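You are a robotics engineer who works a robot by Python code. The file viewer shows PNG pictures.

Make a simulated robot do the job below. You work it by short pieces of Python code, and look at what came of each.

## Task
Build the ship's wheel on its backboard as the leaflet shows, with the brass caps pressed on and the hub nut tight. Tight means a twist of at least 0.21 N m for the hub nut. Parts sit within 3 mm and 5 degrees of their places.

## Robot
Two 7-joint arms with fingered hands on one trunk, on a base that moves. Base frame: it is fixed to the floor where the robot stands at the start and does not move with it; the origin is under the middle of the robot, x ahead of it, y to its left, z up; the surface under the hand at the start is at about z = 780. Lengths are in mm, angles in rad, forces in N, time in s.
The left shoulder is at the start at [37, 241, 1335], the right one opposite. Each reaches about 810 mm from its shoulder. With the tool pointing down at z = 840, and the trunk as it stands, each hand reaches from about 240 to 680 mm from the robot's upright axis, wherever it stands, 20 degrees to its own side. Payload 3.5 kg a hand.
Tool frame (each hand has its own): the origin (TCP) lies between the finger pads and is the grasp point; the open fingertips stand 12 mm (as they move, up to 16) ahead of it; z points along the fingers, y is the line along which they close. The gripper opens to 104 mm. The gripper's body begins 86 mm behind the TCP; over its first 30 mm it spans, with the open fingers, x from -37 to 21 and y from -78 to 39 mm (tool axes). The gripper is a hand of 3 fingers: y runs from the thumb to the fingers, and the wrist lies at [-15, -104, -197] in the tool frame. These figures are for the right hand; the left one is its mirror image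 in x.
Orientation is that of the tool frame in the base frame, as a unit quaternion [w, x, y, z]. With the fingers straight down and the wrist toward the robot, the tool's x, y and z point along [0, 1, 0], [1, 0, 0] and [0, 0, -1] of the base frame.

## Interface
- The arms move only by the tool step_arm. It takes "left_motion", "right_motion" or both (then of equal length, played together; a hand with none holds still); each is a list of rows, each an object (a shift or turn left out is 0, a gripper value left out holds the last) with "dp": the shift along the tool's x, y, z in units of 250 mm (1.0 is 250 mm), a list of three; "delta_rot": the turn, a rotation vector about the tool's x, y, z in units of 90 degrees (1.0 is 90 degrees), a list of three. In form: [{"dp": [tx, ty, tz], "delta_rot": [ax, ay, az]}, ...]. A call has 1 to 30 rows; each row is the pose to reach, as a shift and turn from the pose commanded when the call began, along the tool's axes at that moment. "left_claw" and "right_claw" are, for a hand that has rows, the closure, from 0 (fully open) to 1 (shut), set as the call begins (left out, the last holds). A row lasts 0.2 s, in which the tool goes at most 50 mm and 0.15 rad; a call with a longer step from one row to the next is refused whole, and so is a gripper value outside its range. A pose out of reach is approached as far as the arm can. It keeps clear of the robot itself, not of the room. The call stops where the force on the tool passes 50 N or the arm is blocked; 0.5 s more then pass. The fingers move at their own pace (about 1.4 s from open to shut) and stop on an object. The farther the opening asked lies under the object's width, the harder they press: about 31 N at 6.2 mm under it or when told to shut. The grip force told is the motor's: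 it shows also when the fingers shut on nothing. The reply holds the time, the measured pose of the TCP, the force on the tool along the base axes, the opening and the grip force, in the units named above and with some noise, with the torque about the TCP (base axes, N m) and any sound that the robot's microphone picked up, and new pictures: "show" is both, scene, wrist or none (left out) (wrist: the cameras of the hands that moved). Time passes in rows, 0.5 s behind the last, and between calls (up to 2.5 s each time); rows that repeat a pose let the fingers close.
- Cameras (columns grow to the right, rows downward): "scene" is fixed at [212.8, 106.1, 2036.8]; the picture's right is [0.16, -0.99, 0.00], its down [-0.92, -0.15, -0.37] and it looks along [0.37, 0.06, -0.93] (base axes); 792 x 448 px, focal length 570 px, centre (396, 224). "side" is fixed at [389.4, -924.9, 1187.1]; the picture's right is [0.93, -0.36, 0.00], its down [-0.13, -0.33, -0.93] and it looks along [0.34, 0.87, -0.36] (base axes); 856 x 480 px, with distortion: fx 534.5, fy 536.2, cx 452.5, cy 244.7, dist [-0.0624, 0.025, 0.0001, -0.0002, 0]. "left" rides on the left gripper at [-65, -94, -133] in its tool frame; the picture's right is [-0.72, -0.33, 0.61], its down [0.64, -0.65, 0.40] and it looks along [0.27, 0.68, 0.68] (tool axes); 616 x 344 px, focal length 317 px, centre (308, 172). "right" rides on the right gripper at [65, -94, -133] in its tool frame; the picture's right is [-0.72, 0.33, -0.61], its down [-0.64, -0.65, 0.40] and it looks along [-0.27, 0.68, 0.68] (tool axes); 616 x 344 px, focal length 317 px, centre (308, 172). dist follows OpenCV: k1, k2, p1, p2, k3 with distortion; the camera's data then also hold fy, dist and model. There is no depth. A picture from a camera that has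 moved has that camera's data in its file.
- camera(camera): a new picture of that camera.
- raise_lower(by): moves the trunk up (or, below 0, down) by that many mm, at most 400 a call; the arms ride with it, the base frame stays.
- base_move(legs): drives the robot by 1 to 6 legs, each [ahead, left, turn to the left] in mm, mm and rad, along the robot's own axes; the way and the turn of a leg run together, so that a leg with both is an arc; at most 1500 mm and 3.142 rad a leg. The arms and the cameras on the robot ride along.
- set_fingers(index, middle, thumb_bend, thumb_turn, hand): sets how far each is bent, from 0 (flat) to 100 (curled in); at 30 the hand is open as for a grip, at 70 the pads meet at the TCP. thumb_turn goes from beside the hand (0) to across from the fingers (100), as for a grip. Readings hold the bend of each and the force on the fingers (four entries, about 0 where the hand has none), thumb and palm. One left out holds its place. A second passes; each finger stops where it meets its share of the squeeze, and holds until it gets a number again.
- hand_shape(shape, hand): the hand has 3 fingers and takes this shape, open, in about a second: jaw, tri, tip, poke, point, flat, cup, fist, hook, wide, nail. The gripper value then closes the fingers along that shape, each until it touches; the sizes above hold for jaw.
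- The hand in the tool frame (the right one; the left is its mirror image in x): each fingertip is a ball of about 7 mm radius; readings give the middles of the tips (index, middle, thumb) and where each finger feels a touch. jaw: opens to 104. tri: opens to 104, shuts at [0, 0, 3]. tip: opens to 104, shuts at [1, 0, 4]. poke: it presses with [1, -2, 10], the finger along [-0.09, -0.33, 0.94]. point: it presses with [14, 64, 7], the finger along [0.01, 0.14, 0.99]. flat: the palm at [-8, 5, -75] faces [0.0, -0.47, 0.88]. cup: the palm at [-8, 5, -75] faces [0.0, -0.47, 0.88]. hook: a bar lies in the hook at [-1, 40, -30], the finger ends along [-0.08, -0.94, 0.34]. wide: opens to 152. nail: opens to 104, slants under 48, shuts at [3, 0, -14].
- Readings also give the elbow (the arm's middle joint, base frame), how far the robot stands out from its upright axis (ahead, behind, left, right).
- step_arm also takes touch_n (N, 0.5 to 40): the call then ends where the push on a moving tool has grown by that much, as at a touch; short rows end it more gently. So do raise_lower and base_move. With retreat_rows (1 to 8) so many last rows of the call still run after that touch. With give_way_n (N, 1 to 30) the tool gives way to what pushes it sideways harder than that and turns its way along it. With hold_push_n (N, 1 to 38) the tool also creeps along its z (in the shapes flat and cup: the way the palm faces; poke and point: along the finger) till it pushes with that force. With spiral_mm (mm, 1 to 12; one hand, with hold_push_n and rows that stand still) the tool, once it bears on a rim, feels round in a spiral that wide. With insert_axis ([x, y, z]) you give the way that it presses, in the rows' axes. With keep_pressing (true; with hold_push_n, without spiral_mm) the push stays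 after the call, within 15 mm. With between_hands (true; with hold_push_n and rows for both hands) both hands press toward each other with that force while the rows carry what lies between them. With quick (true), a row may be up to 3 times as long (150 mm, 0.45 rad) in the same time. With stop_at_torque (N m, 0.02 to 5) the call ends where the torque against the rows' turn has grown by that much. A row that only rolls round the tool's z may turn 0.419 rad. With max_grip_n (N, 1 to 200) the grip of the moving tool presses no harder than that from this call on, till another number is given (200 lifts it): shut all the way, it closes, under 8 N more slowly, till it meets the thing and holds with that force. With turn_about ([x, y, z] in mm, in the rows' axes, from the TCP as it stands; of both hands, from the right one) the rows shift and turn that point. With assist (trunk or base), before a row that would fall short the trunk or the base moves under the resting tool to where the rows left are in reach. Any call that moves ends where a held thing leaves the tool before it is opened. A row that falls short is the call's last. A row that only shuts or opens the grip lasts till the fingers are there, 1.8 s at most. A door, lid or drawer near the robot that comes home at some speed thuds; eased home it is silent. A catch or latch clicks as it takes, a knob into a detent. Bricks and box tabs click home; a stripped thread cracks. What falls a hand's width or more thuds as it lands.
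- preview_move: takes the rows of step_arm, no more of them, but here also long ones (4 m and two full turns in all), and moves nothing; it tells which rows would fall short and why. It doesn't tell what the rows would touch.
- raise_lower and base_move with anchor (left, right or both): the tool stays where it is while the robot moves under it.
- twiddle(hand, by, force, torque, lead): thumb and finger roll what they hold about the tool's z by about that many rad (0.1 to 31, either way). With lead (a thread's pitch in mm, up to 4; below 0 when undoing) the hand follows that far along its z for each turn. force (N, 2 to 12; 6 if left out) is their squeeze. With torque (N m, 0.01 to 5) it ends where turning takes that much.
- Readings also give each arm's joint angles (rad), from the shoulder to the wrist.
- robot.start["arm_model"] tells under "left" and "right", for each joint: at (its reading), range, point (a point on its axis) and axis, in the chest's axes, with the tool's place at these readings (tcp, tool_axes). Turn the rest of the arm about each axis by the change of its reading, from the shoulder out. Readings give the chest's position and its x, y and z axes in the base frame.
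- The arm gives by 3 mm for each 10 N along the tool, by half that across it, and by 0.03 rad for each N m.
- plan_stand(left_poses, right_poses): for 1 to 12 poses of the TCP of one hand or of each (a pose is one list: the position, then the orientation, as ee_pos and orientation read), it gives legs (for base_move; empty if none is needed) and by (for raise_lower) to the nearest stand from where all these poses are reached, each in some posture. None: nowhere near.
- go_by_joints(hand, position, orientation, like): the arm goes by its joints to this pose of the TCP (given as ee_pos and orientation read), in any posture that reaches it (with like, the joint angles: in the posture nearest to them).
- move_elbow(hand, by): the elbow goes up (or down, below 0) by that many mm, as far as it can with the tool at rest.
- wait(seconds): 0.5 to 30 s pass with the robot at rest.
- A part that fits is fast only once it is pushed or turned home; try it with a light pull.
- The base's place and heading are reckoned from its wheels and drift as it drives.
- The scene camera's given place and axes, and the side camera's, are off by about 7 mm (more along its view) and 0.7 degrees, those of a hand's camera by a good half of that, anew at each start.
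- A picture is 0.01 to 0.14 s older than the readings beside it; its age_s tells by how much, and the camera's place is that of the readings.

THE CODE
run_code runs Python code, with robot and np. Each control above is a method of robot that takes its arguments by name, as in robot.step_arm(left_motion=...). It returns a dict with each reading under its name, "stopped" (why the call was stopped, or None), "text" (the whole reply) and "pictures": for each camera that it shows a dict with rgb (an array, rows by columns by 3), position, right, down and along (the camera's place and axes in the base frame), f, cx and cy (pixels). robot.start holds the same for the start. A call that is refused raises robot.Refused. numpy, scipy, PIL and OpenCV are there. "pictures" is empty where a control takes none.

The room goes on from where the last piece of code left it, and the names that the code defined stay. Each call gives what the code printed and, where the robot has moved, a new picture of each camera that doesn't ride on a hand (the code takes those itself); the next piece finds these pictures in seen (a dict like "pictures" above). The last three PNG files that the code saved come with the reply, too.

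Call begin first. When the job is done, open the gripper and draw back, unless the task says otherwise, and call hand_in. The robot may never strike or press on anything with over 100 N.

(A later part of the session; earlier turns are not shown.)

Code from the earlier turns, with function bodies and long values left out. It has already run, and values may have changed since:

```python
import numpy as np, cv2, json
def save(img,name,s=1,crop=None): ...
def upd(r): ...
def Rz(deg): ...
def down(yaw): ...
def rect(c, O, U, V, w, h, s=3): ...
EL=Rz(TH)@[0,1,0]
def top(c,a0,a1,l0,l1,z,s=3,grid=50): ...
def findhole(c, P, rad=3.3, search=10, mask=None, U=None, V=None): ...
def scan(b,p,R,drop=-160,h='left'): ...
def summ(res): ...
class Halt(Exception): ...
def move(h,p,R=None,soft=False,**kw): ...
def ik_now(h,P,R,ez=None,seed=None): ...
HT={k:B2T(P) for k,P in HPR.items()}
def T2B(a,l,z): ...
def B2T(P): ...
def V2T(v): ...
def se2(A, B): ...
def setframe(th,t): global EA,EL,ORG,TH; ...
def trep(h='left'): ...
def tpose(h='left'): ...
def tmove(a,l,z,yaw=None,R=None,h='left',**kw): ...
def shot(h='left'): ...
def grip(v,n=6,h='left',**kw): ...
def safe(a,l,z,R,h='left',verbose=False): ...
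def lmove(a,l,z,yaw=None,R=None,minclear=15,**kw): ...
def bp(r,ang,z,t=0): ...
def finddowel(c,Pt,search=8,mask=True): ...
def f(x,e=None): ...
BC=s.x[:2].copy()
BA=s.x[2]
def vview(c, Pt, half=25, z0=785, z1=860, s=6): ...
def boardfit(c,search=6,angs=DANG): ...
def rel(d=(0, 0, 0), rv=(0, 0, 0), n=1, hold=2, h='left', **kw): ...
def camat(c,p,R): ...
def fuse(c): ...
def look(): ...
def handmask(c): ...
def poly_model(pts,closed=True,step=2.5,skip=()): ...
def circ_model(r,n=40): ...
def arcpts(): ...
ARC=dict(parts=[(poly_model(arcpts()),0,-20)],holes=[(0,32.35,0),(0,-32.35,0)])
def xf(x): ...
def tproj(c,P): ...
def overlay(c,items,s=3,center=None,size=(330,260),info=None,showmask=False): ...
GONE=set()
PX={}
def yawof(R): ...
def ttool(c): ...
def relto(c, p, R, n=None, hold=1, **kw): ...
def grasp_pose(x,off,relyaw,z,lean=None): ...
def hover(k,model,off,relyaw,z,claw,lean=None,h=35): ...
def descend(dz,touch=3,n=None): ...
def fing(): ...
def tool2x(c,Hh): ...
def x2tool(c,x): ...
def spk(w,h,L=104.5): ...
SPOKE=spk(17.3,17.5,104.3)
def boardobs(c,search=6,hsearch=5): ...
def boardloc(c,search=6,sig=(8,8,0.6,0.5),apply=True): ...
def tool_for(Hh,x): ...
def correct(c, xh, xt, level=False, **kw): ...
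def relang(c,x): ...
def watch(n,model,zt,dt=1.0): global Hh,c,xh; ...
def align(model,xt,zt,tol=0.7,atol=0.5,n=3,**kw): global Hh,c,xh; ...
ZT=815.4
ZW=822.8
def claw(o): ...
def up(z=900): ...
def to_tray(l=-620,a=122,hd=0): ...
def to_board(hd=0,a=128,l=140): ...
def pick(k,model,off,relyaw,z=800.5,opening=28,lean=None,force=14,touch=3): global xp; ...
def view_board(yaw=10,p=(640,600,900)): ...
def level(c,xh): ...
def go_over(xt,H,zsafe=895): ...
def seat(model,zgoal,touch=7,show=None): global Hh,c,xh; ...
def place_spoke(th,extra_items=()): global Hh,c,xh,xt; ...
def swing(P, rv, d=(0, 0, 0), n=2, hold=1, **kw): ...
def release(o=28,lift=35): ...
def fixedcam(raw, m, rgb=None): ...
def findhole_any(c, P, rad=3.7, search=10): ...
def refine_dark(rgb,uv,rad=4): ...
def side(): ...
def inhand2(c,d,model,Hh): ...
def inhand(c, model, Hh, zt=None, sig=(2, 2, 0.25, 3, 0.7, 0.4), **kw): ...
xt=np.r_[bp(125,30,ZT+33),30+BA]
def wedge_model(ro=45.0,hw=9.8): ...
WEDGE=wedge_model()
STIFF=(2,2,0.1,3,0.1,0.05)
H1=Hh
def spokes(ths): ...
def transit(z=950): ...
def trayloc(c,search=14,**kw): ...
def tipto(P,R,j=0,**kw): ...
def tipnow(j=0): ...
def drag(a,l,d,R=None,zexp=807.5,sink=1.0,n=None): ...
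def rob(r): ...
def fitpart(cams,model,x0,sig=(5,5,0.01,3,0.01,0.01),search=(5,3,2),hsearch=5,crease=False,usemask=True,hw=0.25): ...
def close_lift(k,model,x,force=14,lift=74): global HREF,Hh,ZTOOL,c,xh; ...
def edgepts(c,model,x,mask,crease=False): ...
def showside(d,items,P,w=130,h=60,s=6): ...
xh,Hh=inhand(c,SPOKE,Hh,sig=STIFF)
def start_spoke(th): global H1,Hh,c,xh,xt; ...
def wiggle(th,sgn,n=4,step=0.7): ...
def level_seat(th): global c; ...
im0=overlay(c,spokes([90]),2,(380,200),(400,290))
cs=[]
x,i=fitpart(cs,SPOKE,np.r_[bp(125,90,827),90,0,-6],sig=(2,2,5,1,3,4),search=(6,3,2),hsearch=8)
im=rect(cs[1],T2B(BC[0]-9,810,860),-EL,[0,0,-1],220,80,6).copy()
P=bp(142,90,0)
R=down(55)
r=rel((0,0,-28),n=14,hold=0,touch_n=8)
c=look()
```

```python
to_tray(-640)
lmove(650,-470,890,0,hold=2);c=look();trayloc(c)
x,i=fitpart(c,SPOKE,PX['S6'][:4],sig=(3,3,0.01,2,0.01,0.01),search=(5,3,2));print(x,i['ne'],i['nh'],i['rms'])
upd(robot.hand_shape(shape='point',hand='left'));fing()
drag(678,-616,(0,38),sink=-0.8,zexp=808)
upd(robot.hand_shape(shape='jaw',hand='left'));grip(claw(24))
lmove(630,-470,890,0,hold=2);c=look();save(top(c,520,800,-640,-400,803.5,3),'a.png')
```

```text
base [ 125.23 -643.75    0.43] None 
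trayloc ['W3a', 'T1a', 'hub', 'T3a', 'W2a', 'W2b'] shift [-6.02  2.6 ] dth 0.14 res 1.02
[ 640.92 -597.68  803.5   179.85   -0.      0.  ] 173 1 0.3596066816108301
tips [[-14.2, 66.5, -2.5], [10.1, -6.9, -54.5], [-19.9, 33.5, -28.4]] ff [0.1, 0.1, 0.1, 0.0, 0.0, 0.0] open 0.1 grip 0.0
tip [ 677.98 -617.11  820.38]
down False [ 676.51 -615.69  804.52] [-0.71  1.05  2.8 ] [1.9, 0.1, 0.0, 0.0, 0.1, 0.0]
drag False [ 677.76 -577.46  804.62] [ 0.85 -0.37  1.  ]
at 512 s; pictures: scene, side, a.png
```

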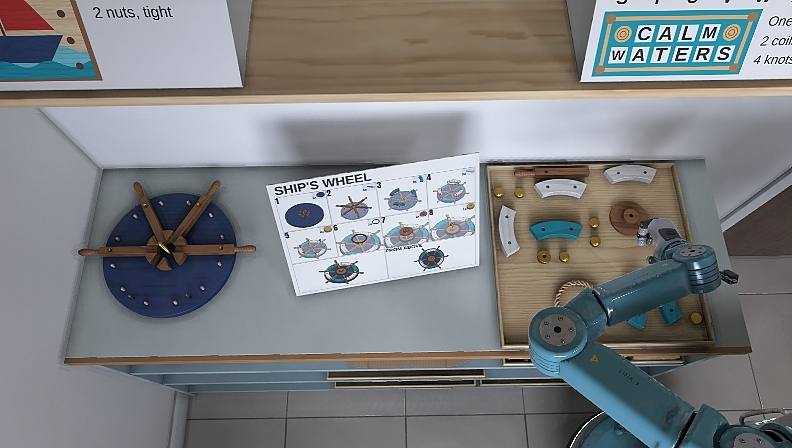

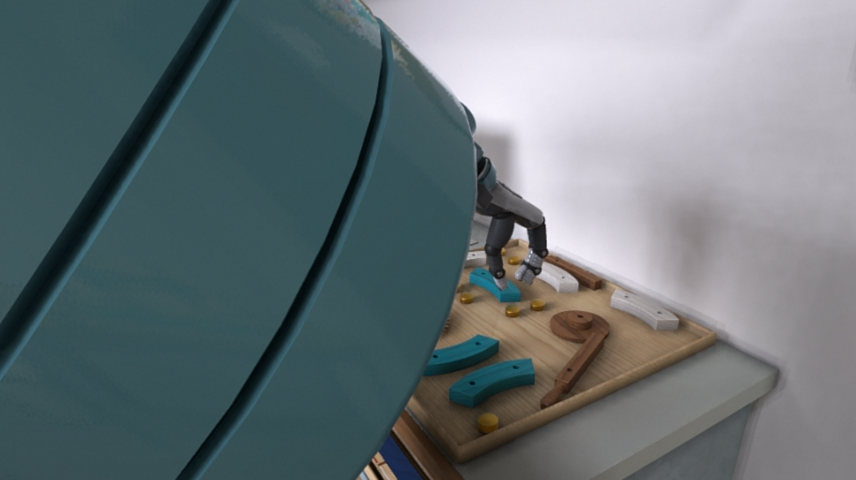

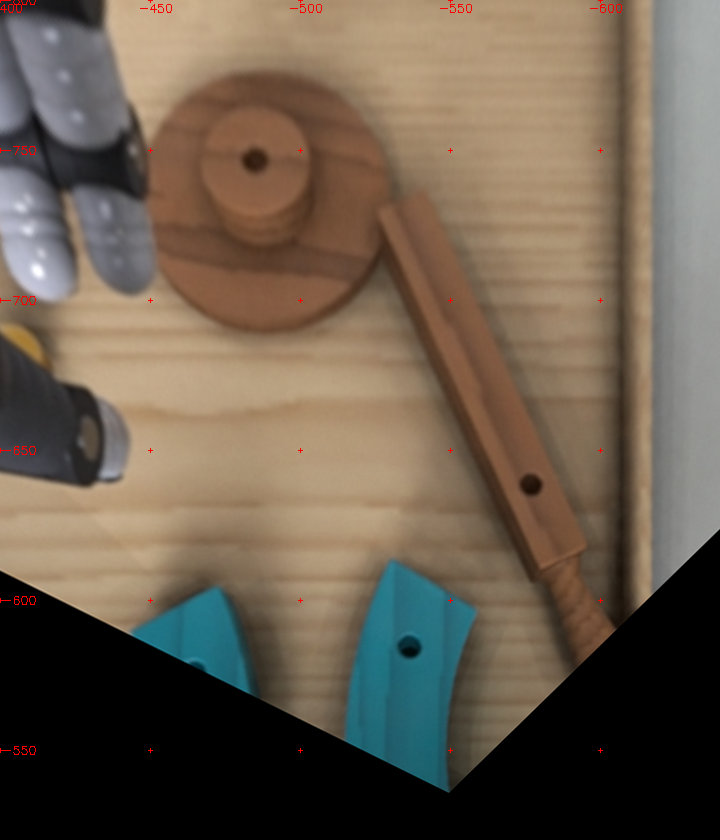

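```python
x,i=fitpart(c,SPOKE,[638.5,-577,803.5,-156],sig=(3,3,0.01,2,0.01,0.01),search=(5,3,2));print(x,i['ne'],i['nh'],i['rms']);PX['S6']=x
p,R=grasp_pose(x,(-24,0),90,801);lmove(p[0],p[1],880,R=R)
pick('S6',SPOKE,(-24,0),90,800.8,opening=24,force=16)
d=side();x2,H2=inhand2(c,d,SPOKE,Hh);print(relang(c,x2));save(showside(d,[(SPOKE,x2)],x2[:3]+[20,0,0],170),'b.png')
```

```text
[ 638.54 -576.97  803.5  -155.52   -0.      0.  ] 177 1 0.11870009080949842
fit S6 [ 639.42 -577.39  803.5  -155.6 ] d [ 0.88 -0.42  0.   -0.08] 104 1 0.19
tips [[-5.3, 13.2, 4.0], [11.0, 13.5, 4.6], [0.6, -14.1, 2.7]] ff [8.2, 5.7, 0.0, 0.1, 13.7, 0.0] open 13.6 grip 16.0
gripped [ 638.66 -576.16  803.52 -154.53    0.      0.01] 70 0.19
inhand [ 640.84 -576.38  877.47 -153.62    0.01    0.06] ne 73 nh 1 rms 0.30
tips [[-5.3, 13.2, 4.0], [11.0, 12.0, 4.0], [-0.2, -14.4, 1.6]] ff [8.5, 6.3, 0.0, 0.1, 14.8, 0.1] open 13.8 grip 15.8
rel [-23.66  -1.04  -3.29 -88.12  -0.    -0.04]
two views [ 641.74 -577.15  875.86 -153.17   -0.08    0.75] [73, 139] 0.34
[-23.17   0.03  -1.68 -87.66  -0.09   0.65]
at 523 s; pictures: scene, side, a.png, b.png
```

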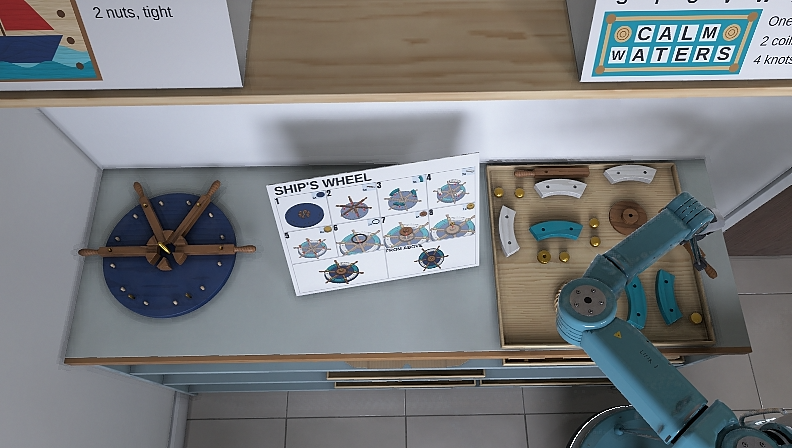

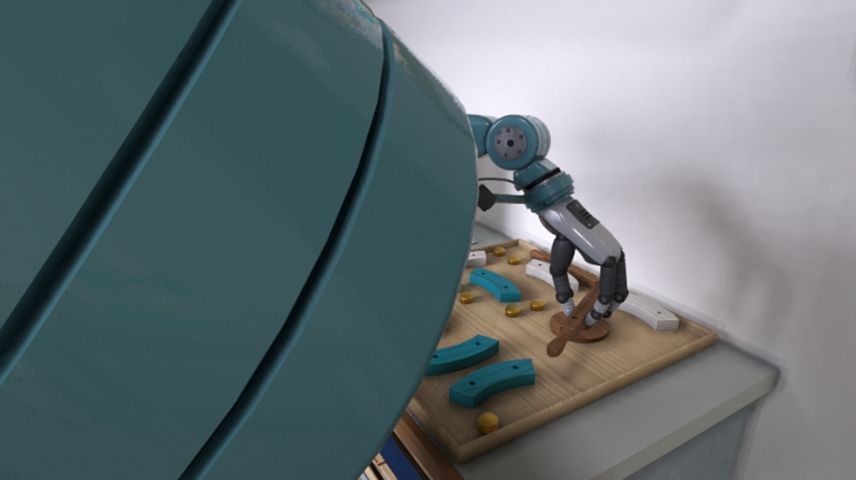

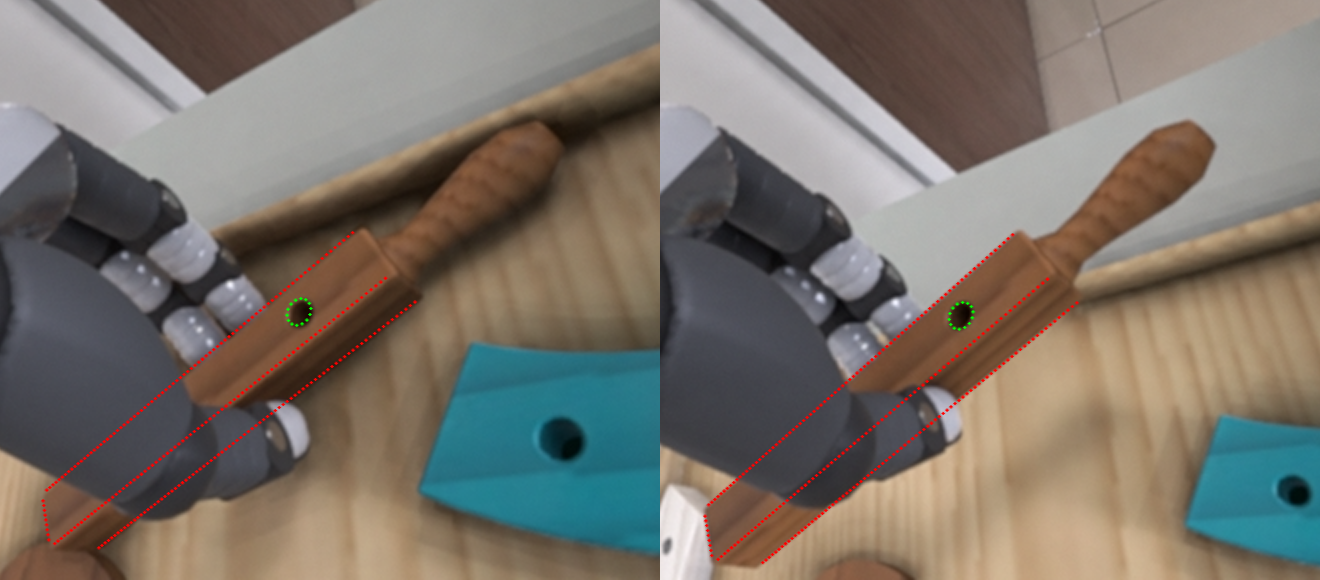

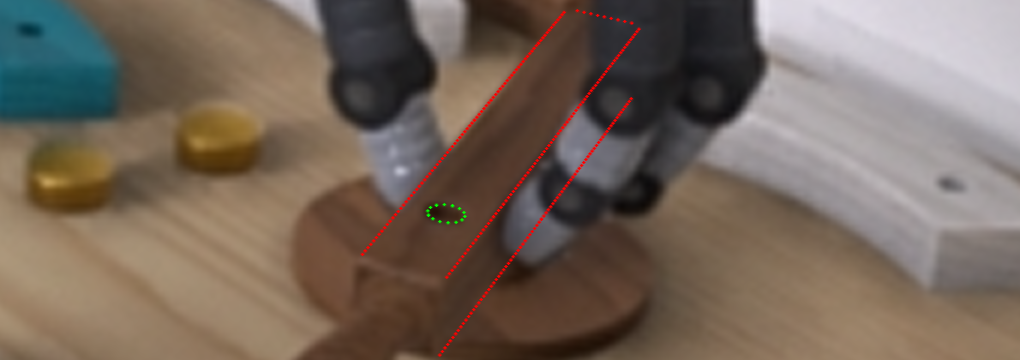

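```python
Hh=H2;HREF=H2;ZTOOL=Hh[0][2]
def arrive(model=None,**kw):
    global c,xh,Hh
    lmove(640,600,900,10,hold=2);c=look();y=boardloc(c,14)
    if np.abs(y[:2]).max()>2.5: c=look();boardloc(c,4)
    if model is not None: xh,Hh=inhand(c,model,Hh,sig=STIFF)
def start_spoke(th,bias=0.0):
    global c,xh,Hh,xt,H1
    xt=np.r_[bp(125,th,ZT+33),th+BA+bias];go_over(xt,Hh)
    e=align(SPOKE,xt,None,sig=STIFF);H1=Hh;c_h=c
    im0=overlay(c,[(SPOKE,xh),(WEDGE,np.r_[BC,ZW,BA])],2,(380,200),(400,290))
    if np.linalg.norm(e[:2])>1.5 or abs(e[3])>1: save(im0,'a.png');raise Halt('not aligned')
    r=descend(xh[2]-(ZW+18-6),touch=3,n=8);r=upd(robot.wait(seconds=0.5));F=V2T(r['left_mean force']);print('force',F)
    c=look();xh,Hh=inhand(c,SPOKE,Hh,sig=STIFF);a,b=relang(c_h,tool2x(c_h,H1)),relang(c,xh);print(a,b)
    save(np.hstack([im0,overlay(c,[(SPOKE,tool2x(c,H1)),(WEDGE,np.r_[BC,ZW,BA])],2,(380,200),(400,290))]),'a.png')
    return F[2]<0.6 and abs(a[3]-b[3])<1.3
up(930);to_board();arrive(SPOKE)
ok=start_spoke(-150,0.3);print(ok)
if ok: zt=seat(SPOKE,ZT)
```

```text
base [134.55 133.4    0.35] None 
boardloc [15, 225, 255, 285, 315, 345] y [ 4.2  -0.24  0.04 -0.17] res [0.2 0.1 0.1 0.1 0.1 0.2]
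boardloc [15, 225, 255, 285, 315, 345] y [-0.    0.01  0.08 -0.01] res [0.2 0.1 0.1 0.2 0.1 0.1]
inhand [636.85 576.52 900.99 -79.6   -0.08   0.37] ne 62 nh 1 rms 0.63
boardloc [195] y [-0.12 -0.37  0.    0.  ] res [0.]
inhand [ 565.53  524.25  846.88 -145.96   -0.52   -0.02] ne 72 nh 1 rms 0.61
corr [ 0.27  1.03  1.52 -3.76]
boardloc [195] y [-0.62  0.25 -0.   -0.  ] res [0.]
inhand [ 566.88  524.93  849.99 -148.71   -0.23   -0.21] ne 72 nh 1 rms 0.52
corr [-1.07  0.35 -1.59 -1.  ]
boardloc [195] y [ 0.22 -0.39  0.    0.  ] res [0.]
inhand [ 564.47  526.9   847.95 -152.26   -0.25   -0.28] ne 64 nh 1 rms 0.51
corr [ 1.34 -1.62  0.45  2.54]
boardloc [195] y [ 0.32  0.74 -0.   -0.01] res [0.]
inhand [ 566.61  526.    848.72 -150.     -0.3    -0.25] ne 63 nh 1 rms 0.51
aligned [ 0.8   0.72  0.32 -0.28]
force [ 0.2  -0.74 -0.29]
inhand [ 565.83  524.67  836.12 -150.45   -0.31   -0.26] ne 62 nh 1 rms 0.70
[-23.82  -0.37  -1.71 -87.82  -0.12   0.65] [-23.78  -0.38  -1.72 -88.22  -0.13   0.66]
True
part top at 813.7 (goal 815.4) no stop
tips [[-6.1, 12.5, 3.7], [12.4, 12.1, 2.2], [0.1, -15.4, 2.3]] ff [7.9, 6.9, 0.0, 0.1, 15.0, 0.0] open 12.9 grip 16.2
at 544 s; pictures: scene, side, a.png
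```

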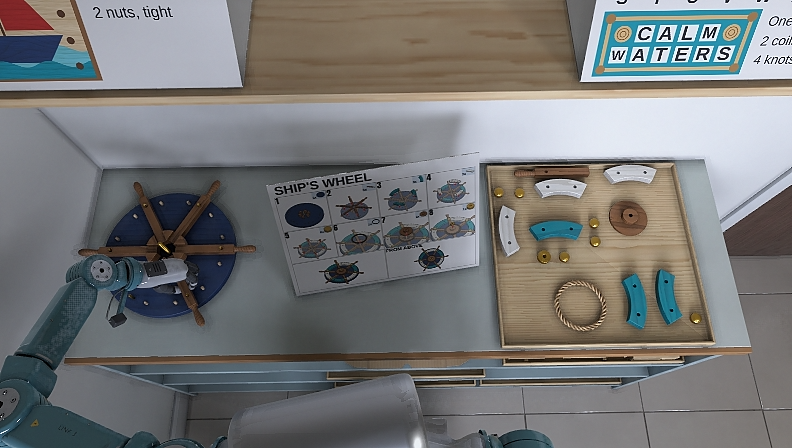

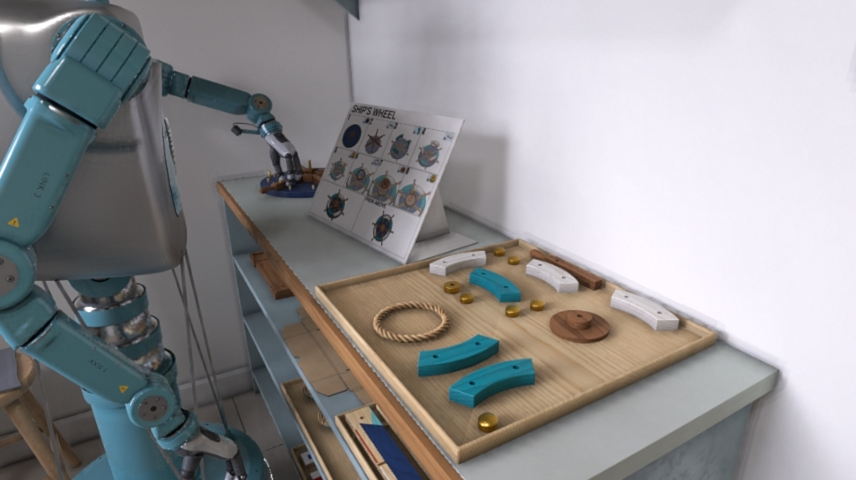

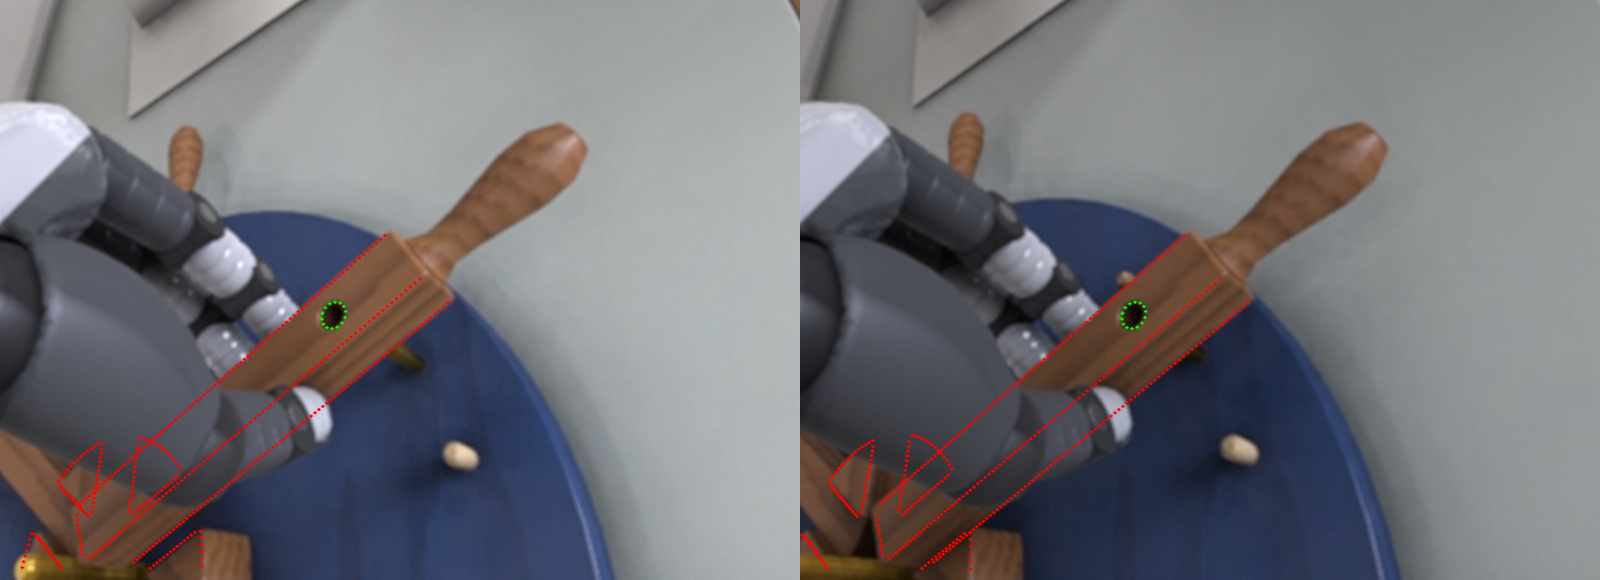

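```python
release(24);up(885);lmove(580,590,890,-20,hold=2);c=look();boardloc(c,5)
save(overlay(c,spokes([-150,-90]),2,(416,172),(400,344)),'b.png')
to_tray(-600)
lmove(730,-290,880,0,hold=2);c=look();trayloc(c)
for k,m in(('W1',ARC),('S1',SPOKE),('T1',ARC)):
    x,i=fitpart(c,m,PX[k][:4],sig=(3,3,0.01,2,0.01,0.01),search=(5,3,2));print(k,x[:4],i['ne'],i['nh'],round(i['rms'],2))
save(top(c,640,900,-560,-200,803.5,3),'a.png')
```

```text
boardloc [165, 195, 225, 255, 315] y [-0.31 -0.5   0.28  0.09] res [0.1 0.1 0.2 0.2 0.2]
base [ 124.31 -594.26    1.07] None 
trayloc ['T1a', 'T1b', 'W1a', 'W1b', 'S1', 'W2a'] shift [-2.92 -0.58] dth -0.22 res 2.67
W1 [ 823.37 -332.26  804.06   -1.14] 99 2 0.31
S1 [ 869.76 -300.27  804.33   90.48] 160 0 0.61
T1 [ 714.95 -309.17  803.94    0.94] 99 2 0.91
at 560 s; pictures: scene, side, b.png, a.png
```

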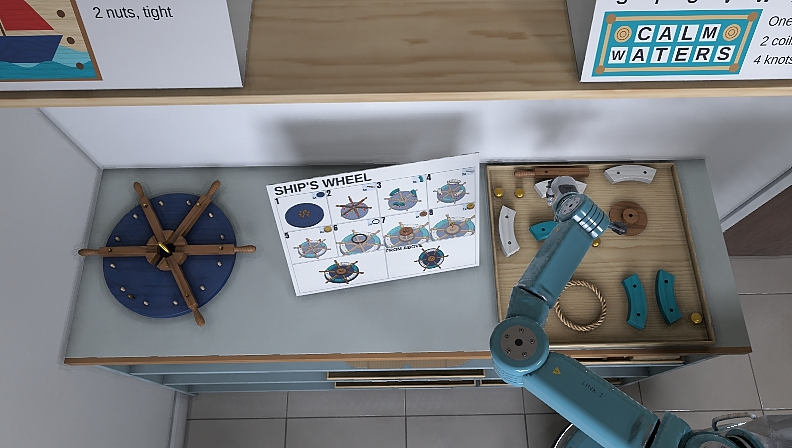

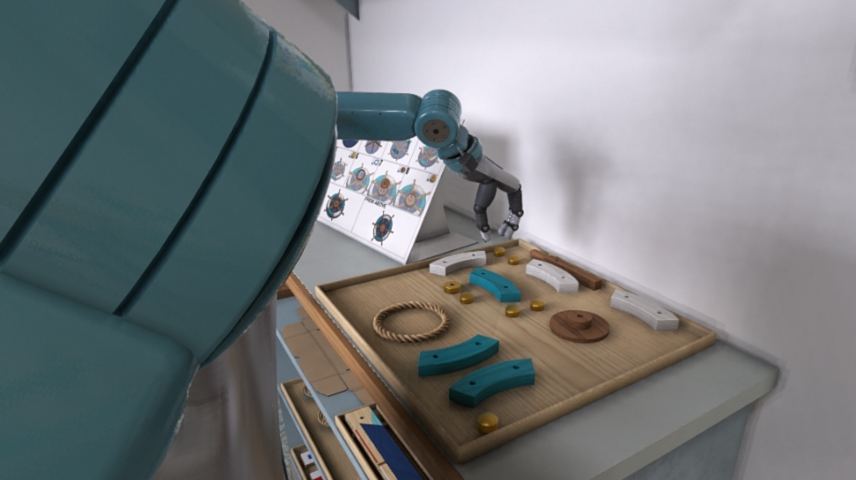

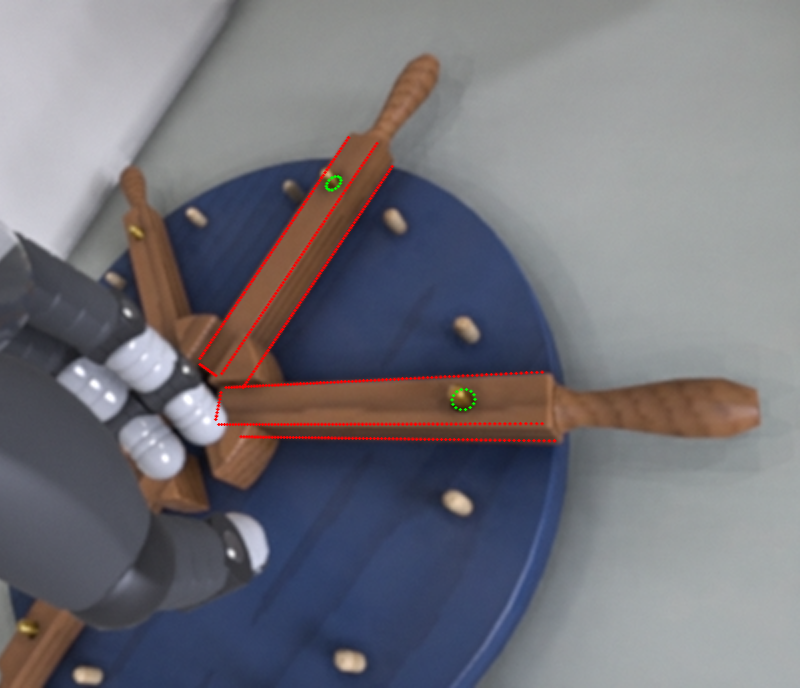

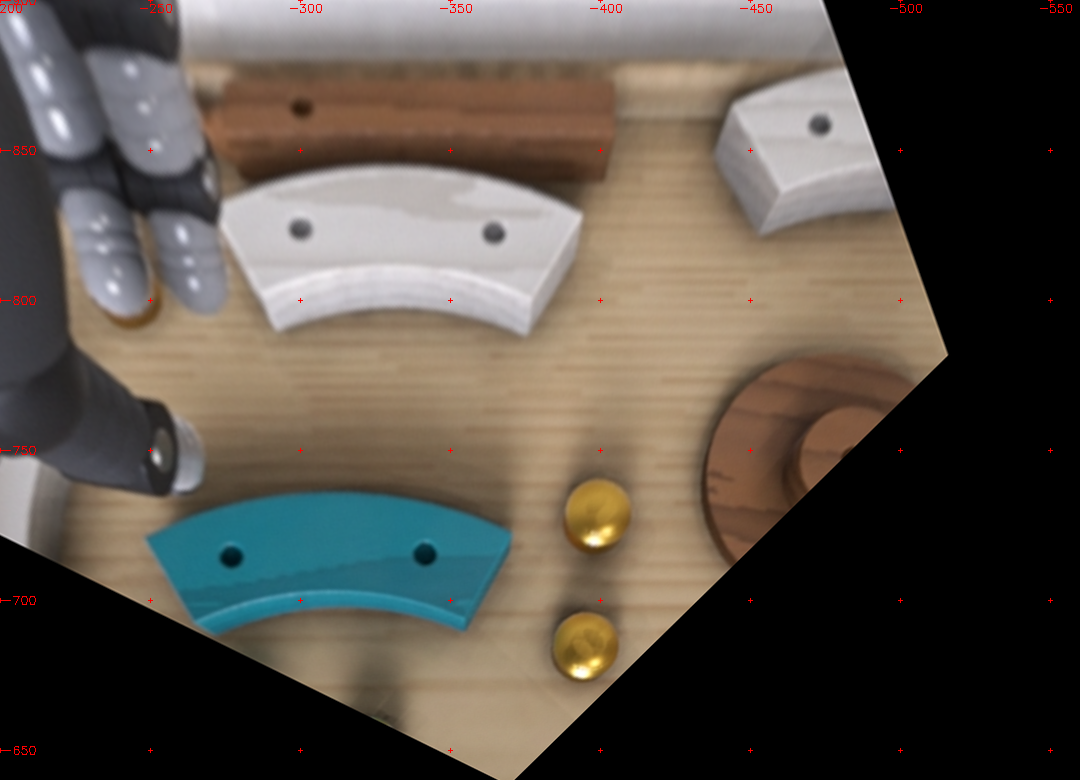

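```python
GONE.add('W1')
lmove(730,-320,890,0);upd(robot.hand_shape(shape='point',hand='left'))
drag(850.5,-331.5,(-34,0),zexp=808.5,sink=0)
lmove(740,-290,885,0);upd(robot.hand_shape(shape='jaw',hand='left'));grip(claw(42))
lmove(720,-280,880,0,hold=2);c=look()
x,i=fitpart(c,ARC,[788,-332,803.8,0],sig=(8,8,0.01,8,0.01,0.01),search=(8,5,3,2),hsearch=12);print(x[:4],i['ne'],i['nh'],round(i['rms'],2))
save(overlay(c,[(ARC,x)],2,(416,172),(400,344)),'a.png')
```

```text
tip [ 850.79 -330.47  820.9 ]
down True [ 851.04 -330.05  810.28] [ 0.12 -0.43 -0.1 ] [0.5, 0.0, 0.0, 0.0, 0.1, 0.0]
drag False [ 815.33 -329.71  810.26] [-0.45 -0.22  1.7 ]
[ 783.04 -332.5   803.8     0.88] 60 0 0.3
at 576 s; pictures: scene, side, a.png
```

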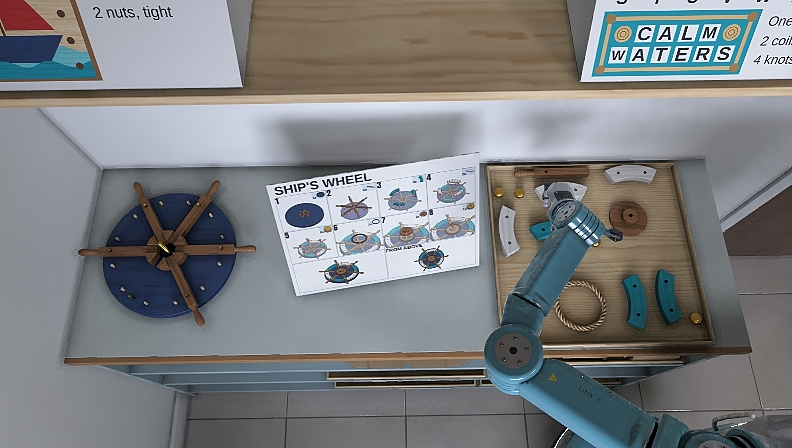

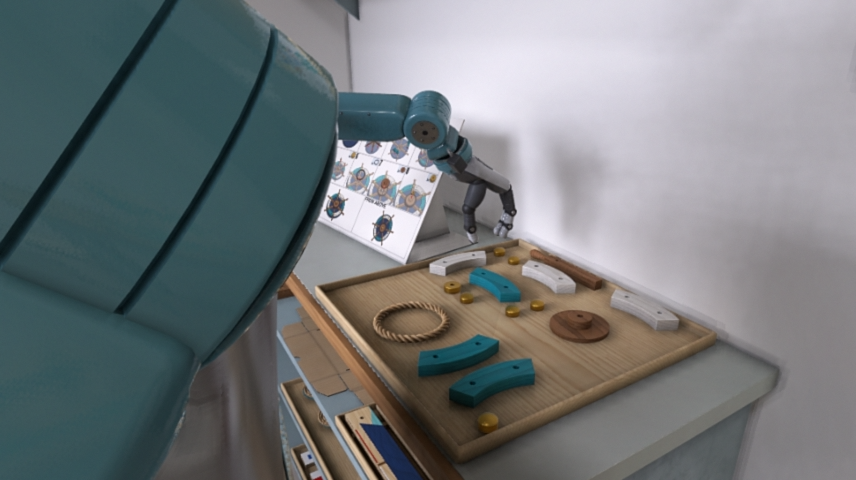

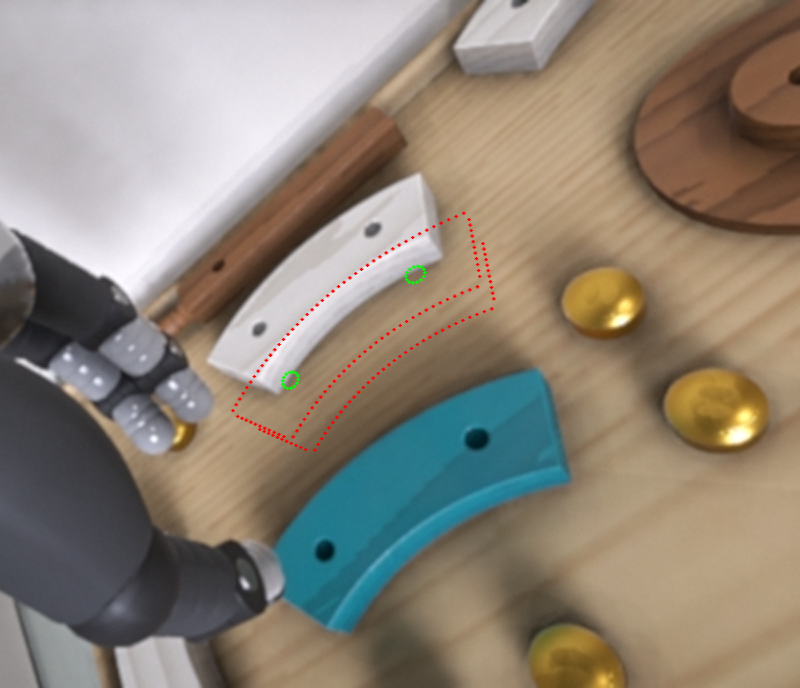

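```python
def arc_from_holes(c,x0,search=14):
    o,R=xf(list(x0[:4])+[0,0]);Q=[]
    for h in ARC['holes']:
        d=findhole(c,T2B(*(o+R@h)),3.7,search,None);Q.append(B2T(d['P']))
    v=Q[0]-Q[1];print('hole distance %.1f'%np.linalg.norm(v))
    x=np.r_[(Q[0]+Q[1])/2,np.degrees(np.arctan2(v[1],v[0]))-90]
    x,i=fitpart(c,ARC,x,sig=(3,3,0.01,3,0.01,0.01),search=(3,2));print(x[:4],i['ne'],i['nh'],round(i['rms'],2));return x
x=arc_from_holes(c,[812,-332,803.8,0])
upd(robot.hand_shape(shape='point',hand='left'))
drag((x[0]+21.2+855)/2+0.5,x[1],(-(x[0]-787)-2,0),zexp=803,sink=0)
lmove(740,-290,885,0);upd(robot.hand_shape(shape='jaw',hand='left'));grip(claw(42))
lmove(720,-280,880,0,hold=2);c=look()
x=arc_from_holes(c,[787,-332,803.8,0]);PX['W1']=x
save(overlay(c,[(ARC,x)],2,(416,172),(400,344)),'a.png')
```

```text
hole distance 64.8
[ 816.44 -333.07  803.8     0.39] 100 2 0.24
tip [ 846.12 -333.46  820.  ]
down False [ 846.53 -334.55  799.8 ] [ 0.04 -0.31  0.2 ] [0.0, 0.0, 0.0, 0.0, 0.0, 0.1]
drag False [ 815.17 -334.7   798.8 ] [ 0.41  0.02 -0.6 ]
hole distance 64.3
[ 785.73 -332.93  803.8    -0.61] 100 2 0.41
at 591 s; pictures: scene, side, a.png
```

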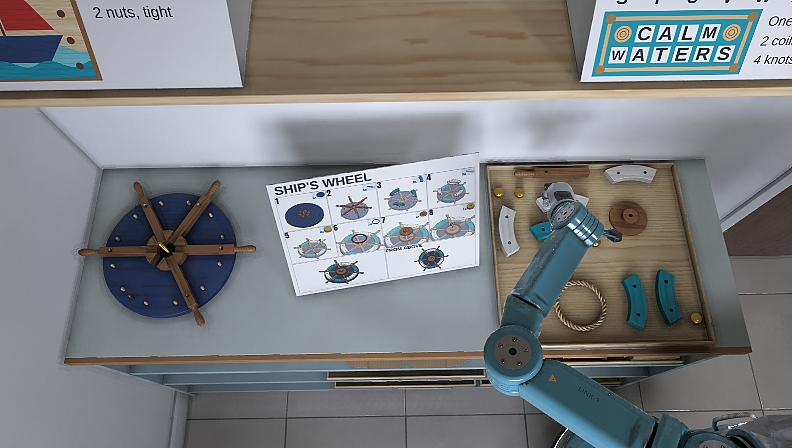

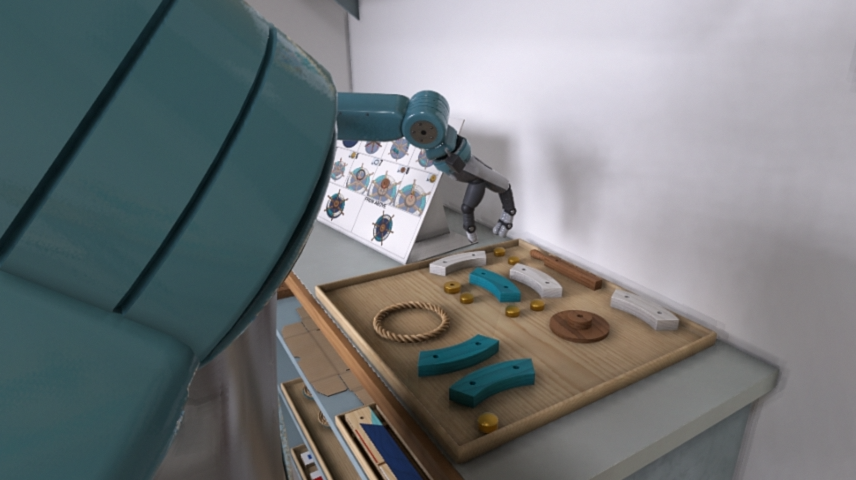

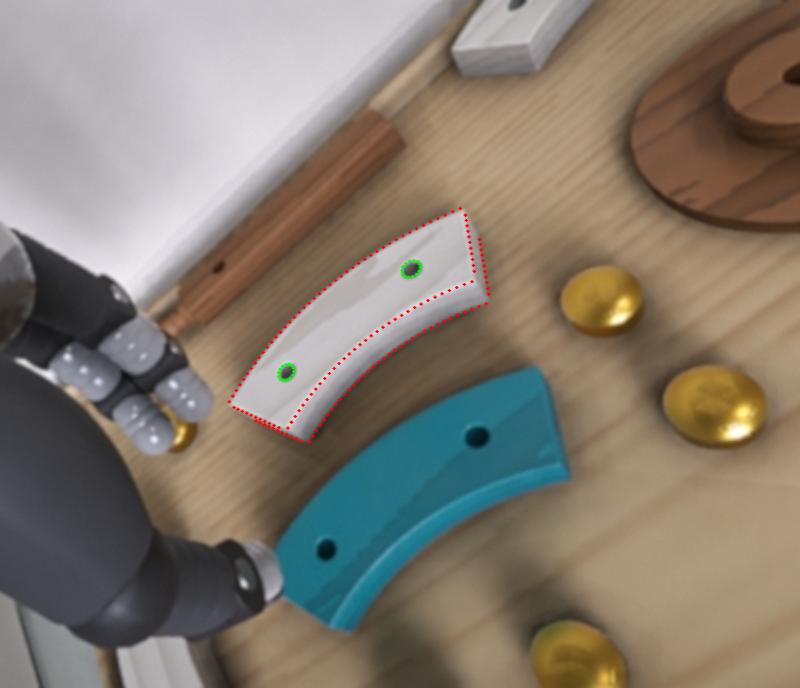

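```python
pick('W1',ARC,(4.25,0),0,800.8,opening=42,force=16)
def setdown(k,model,xt,opening):
    global c
    p,R=tool_for(Hh,np.r_[xt[0],xt[1],803.7+25,xt[2]]);lmove(p[0],p[1],875,R=R);lmove(*p,R=R,step=20)
    r=descend(28,touch=3,n=9);trep();release(opening,50)
    PX[k]=np.array([xt[0],xt[1],803.7,xt[2],0,0])
setdown('W1',ARC,(655,-500,0),42)
lmove(610,-440,880,0,hold=2);c=look();PX['W1']=arc_from_holes(c,PX['W1'])
save(overlay(c,[(ARC,PX['W1'])],2,(416,172),(400,344)),'b.png')
```

```text
fit W1 [ 786.14 -332.12  803.8    -0.33] d [ 0.42  0.81 -0.    0.29] 70 1 0.49
tips [[-6.2, 22.9, 4.1], [11.0, 23.3, 3.9], [-0.2, -20.3, 1.5]] ff [9.7, 4.6, 0.0, 0.1, 14.2, 0.1] open 30.0 grip 16.1
gripped [ 788.05 -331.95  803.76   -0.83    0.03   -0.  ] 46 0.38
inhand [ 787.44 -333.06  877.92   -2.14    0.34    0.09] ne 45 nh 1 rms 0.42
tips [[-6.1, 22.0, 4.2], [10.0, 23.4, 3.8], [-0.3, -20.8, 3.1]] ff [9.2, 4.9, 0.1, 0.1, 14.2, 0.0] open 29.7 grip 16.5
rel [-0.26 -3.16 -2.32 -1.66  0.37 -0.02]
p [ 659.68 -499.55  800.8 ] yaw 1.4 z [-0.   -0.01 -1.  ] F [-0.22  0.45  2.3 ] T [-0.06  0.02 -0.01] open 29.5 grip 16.1 elb [ 435. -232. 1020.]
hole distance 64.6
[ 654.93 -501.13  803.7     0.71] 100 2 0.44
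at 611 s; pictures: scene, side, a.png, b.png
```

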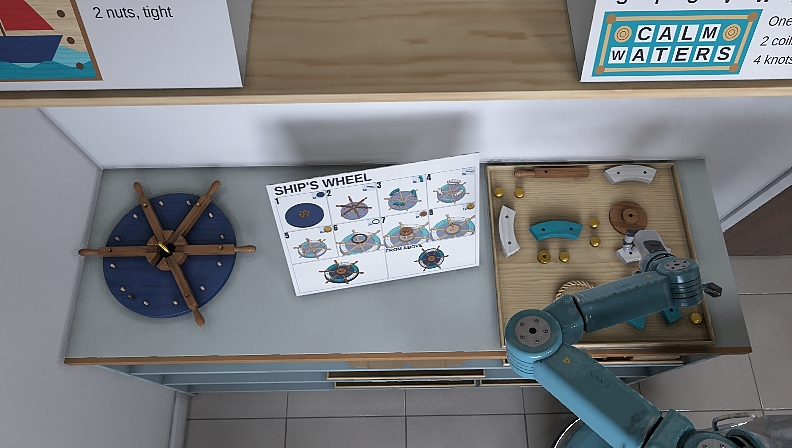

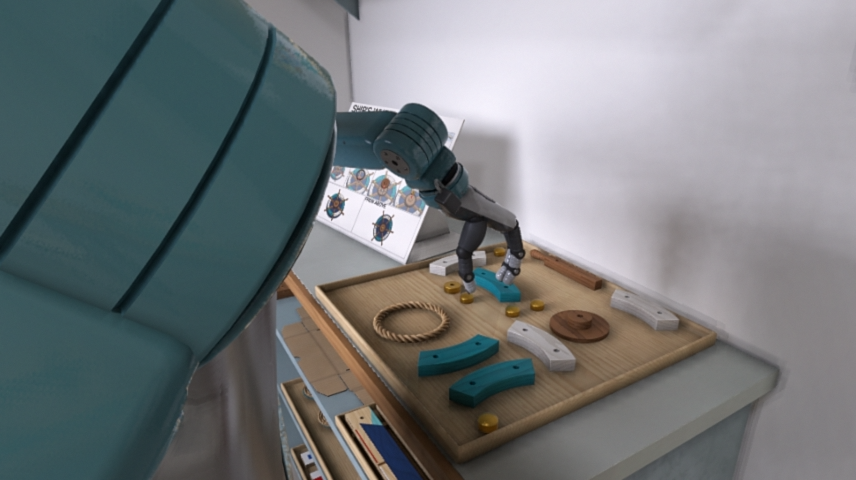

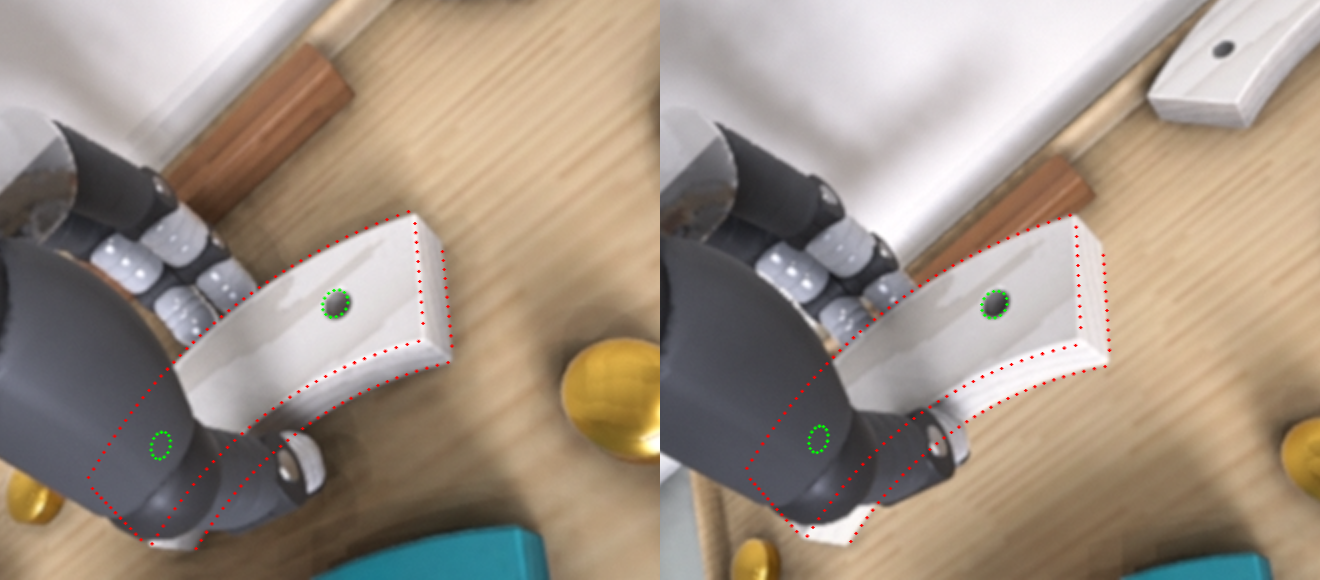

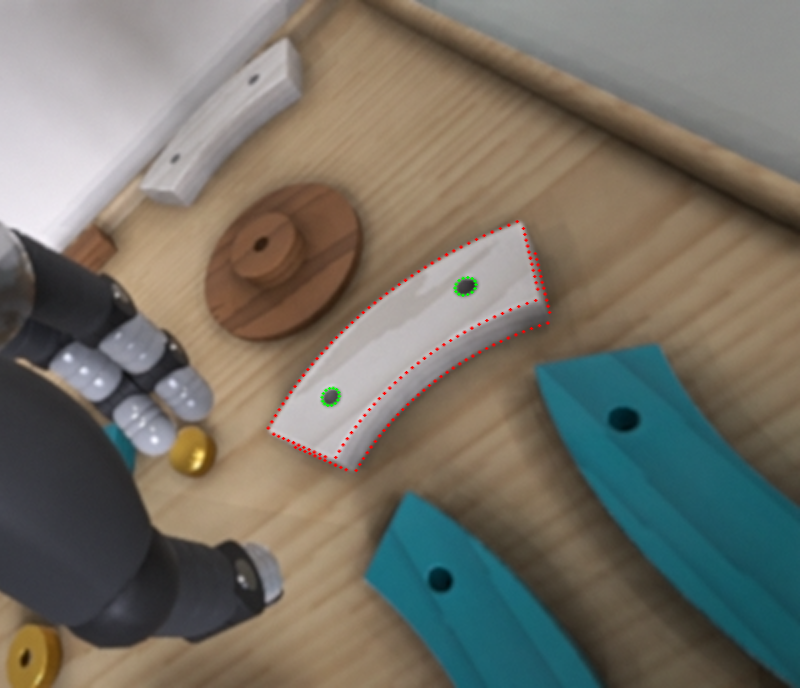

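```python
for j,sfx in enumerate('ab'):
    o,R=xf(PX['W1']);HT['W1'+sfx]=o+R@ARC['holes'][j]
GONE.discard('W1');GONE.add('S1')
lmove(730,-320,890,0);upd(robot.hand_shape(shape='point',hand='left'))
drag(882,-329,(-42,0),zexp=809,sink=-0.3)
lmove(740,-290,885,0);upd(robot.hand_shape(shape='jaw',hand='left'));grip(claw(24))
lmove(750,-250,880,0,hold=2);c=look()
save(top(c,720,900,-460,-180,803.5,4),'a.png')
```

```text
tip [ 882.55 -329.78  820.12]
down False [ 882.75 -330.94  806.4 ] [-0.84 -0.15  0.5 ] [0.9, 0.0, 0.1, 0.0, 0.0, 0.1]
drag False [ 841.77 -328.25  804.4 ] [-0.04 -0.2  -0.3 ]
at 628 s; pictures: scene, side, a.png
```

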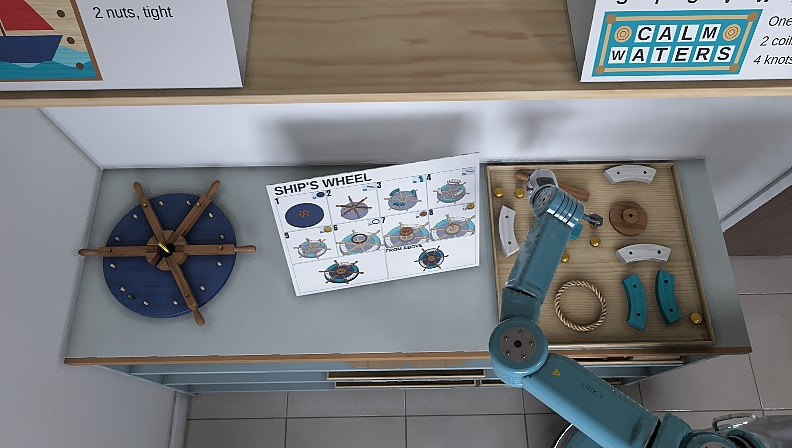

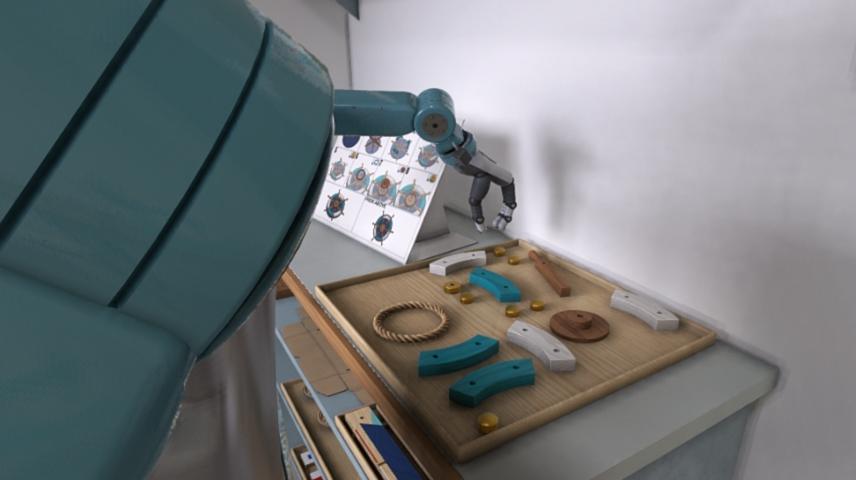

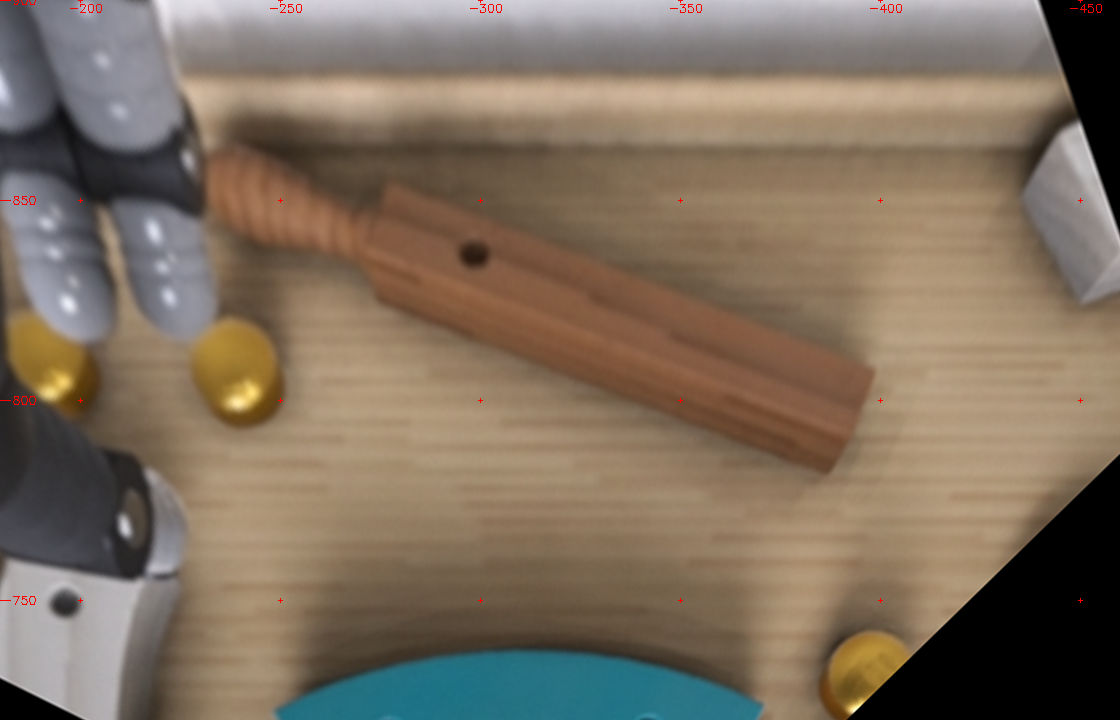

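```python
x,i=fitpart(c,SPOKE,[836.5,-298.5,803.7,69],sig=(3,3,0.01,2,0.01,0.01),search=(5,3,2));print(x,i['ne'],i['nh'],i['rms']);PX['S1']=x
pick('S1',SPOKE,(-25,0),-90,800.8,opening=24,force=16)
lmove(680,-380,880,-85,hold=2);c=look();d=side();xh,Hh=inhand(c,SPOKE,Hh,sig=STIFF)
x2,H2=inhand2(c,d,SPOKE,Hh);print(relang(c,x2));save(showside(d,[(SPOKE,x2)],x2[:3]-[20,0,0],170),'b.png')
```

```text
[ 836.73 -298.62  803.7    69.07    0.      0.  ] 177 1 0.18201906432889758
fit S1 [ 834.92 -298.61  803.7    69.2 ] d [-1.81  0.    0.    0.13] 137 0 0.32
tips [[-5.6, 14.3, 3.9], [11.0, 13.2, 5.1], [-1.5, -13.4, 2.9]] ff [8.4, 6.5, 0.0, 0.0, 14.6, 0.0] open 12.5 grip 16.0
gripped [ 835.19 -297.61  803.74   72.34    0.02    0.01] 97 0.27
inhand [ 833.38 -298.24  878.49   71.99    0.      0.04] ne 99 nh 0 rms 0.33
tips [[-5.6, 14.3, 3.9], [9.7, 13.4, 4.0], [0.1, -13.9, 3.7]] ff [8.1, 7.1, 0.1, 0.1, 15.1, 0.0] open 12.4 grip 16.4
rel [23.78 -2.2  -2.79 92.69  0.01  0.49]
inhand [ 703.03 -375.48  882.16    7.36   -0.58    0.33] ne 98 nh 0 rms 0.25
two views [ 702.98 -376.1   881.37    7.48    0.03    0.16] [100, 176] 0.36
[23.15 -1.47 -1.97 92.71  0.58  0.3 ]
at 639 s; pictures: scene, side, a.png, b.png
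```

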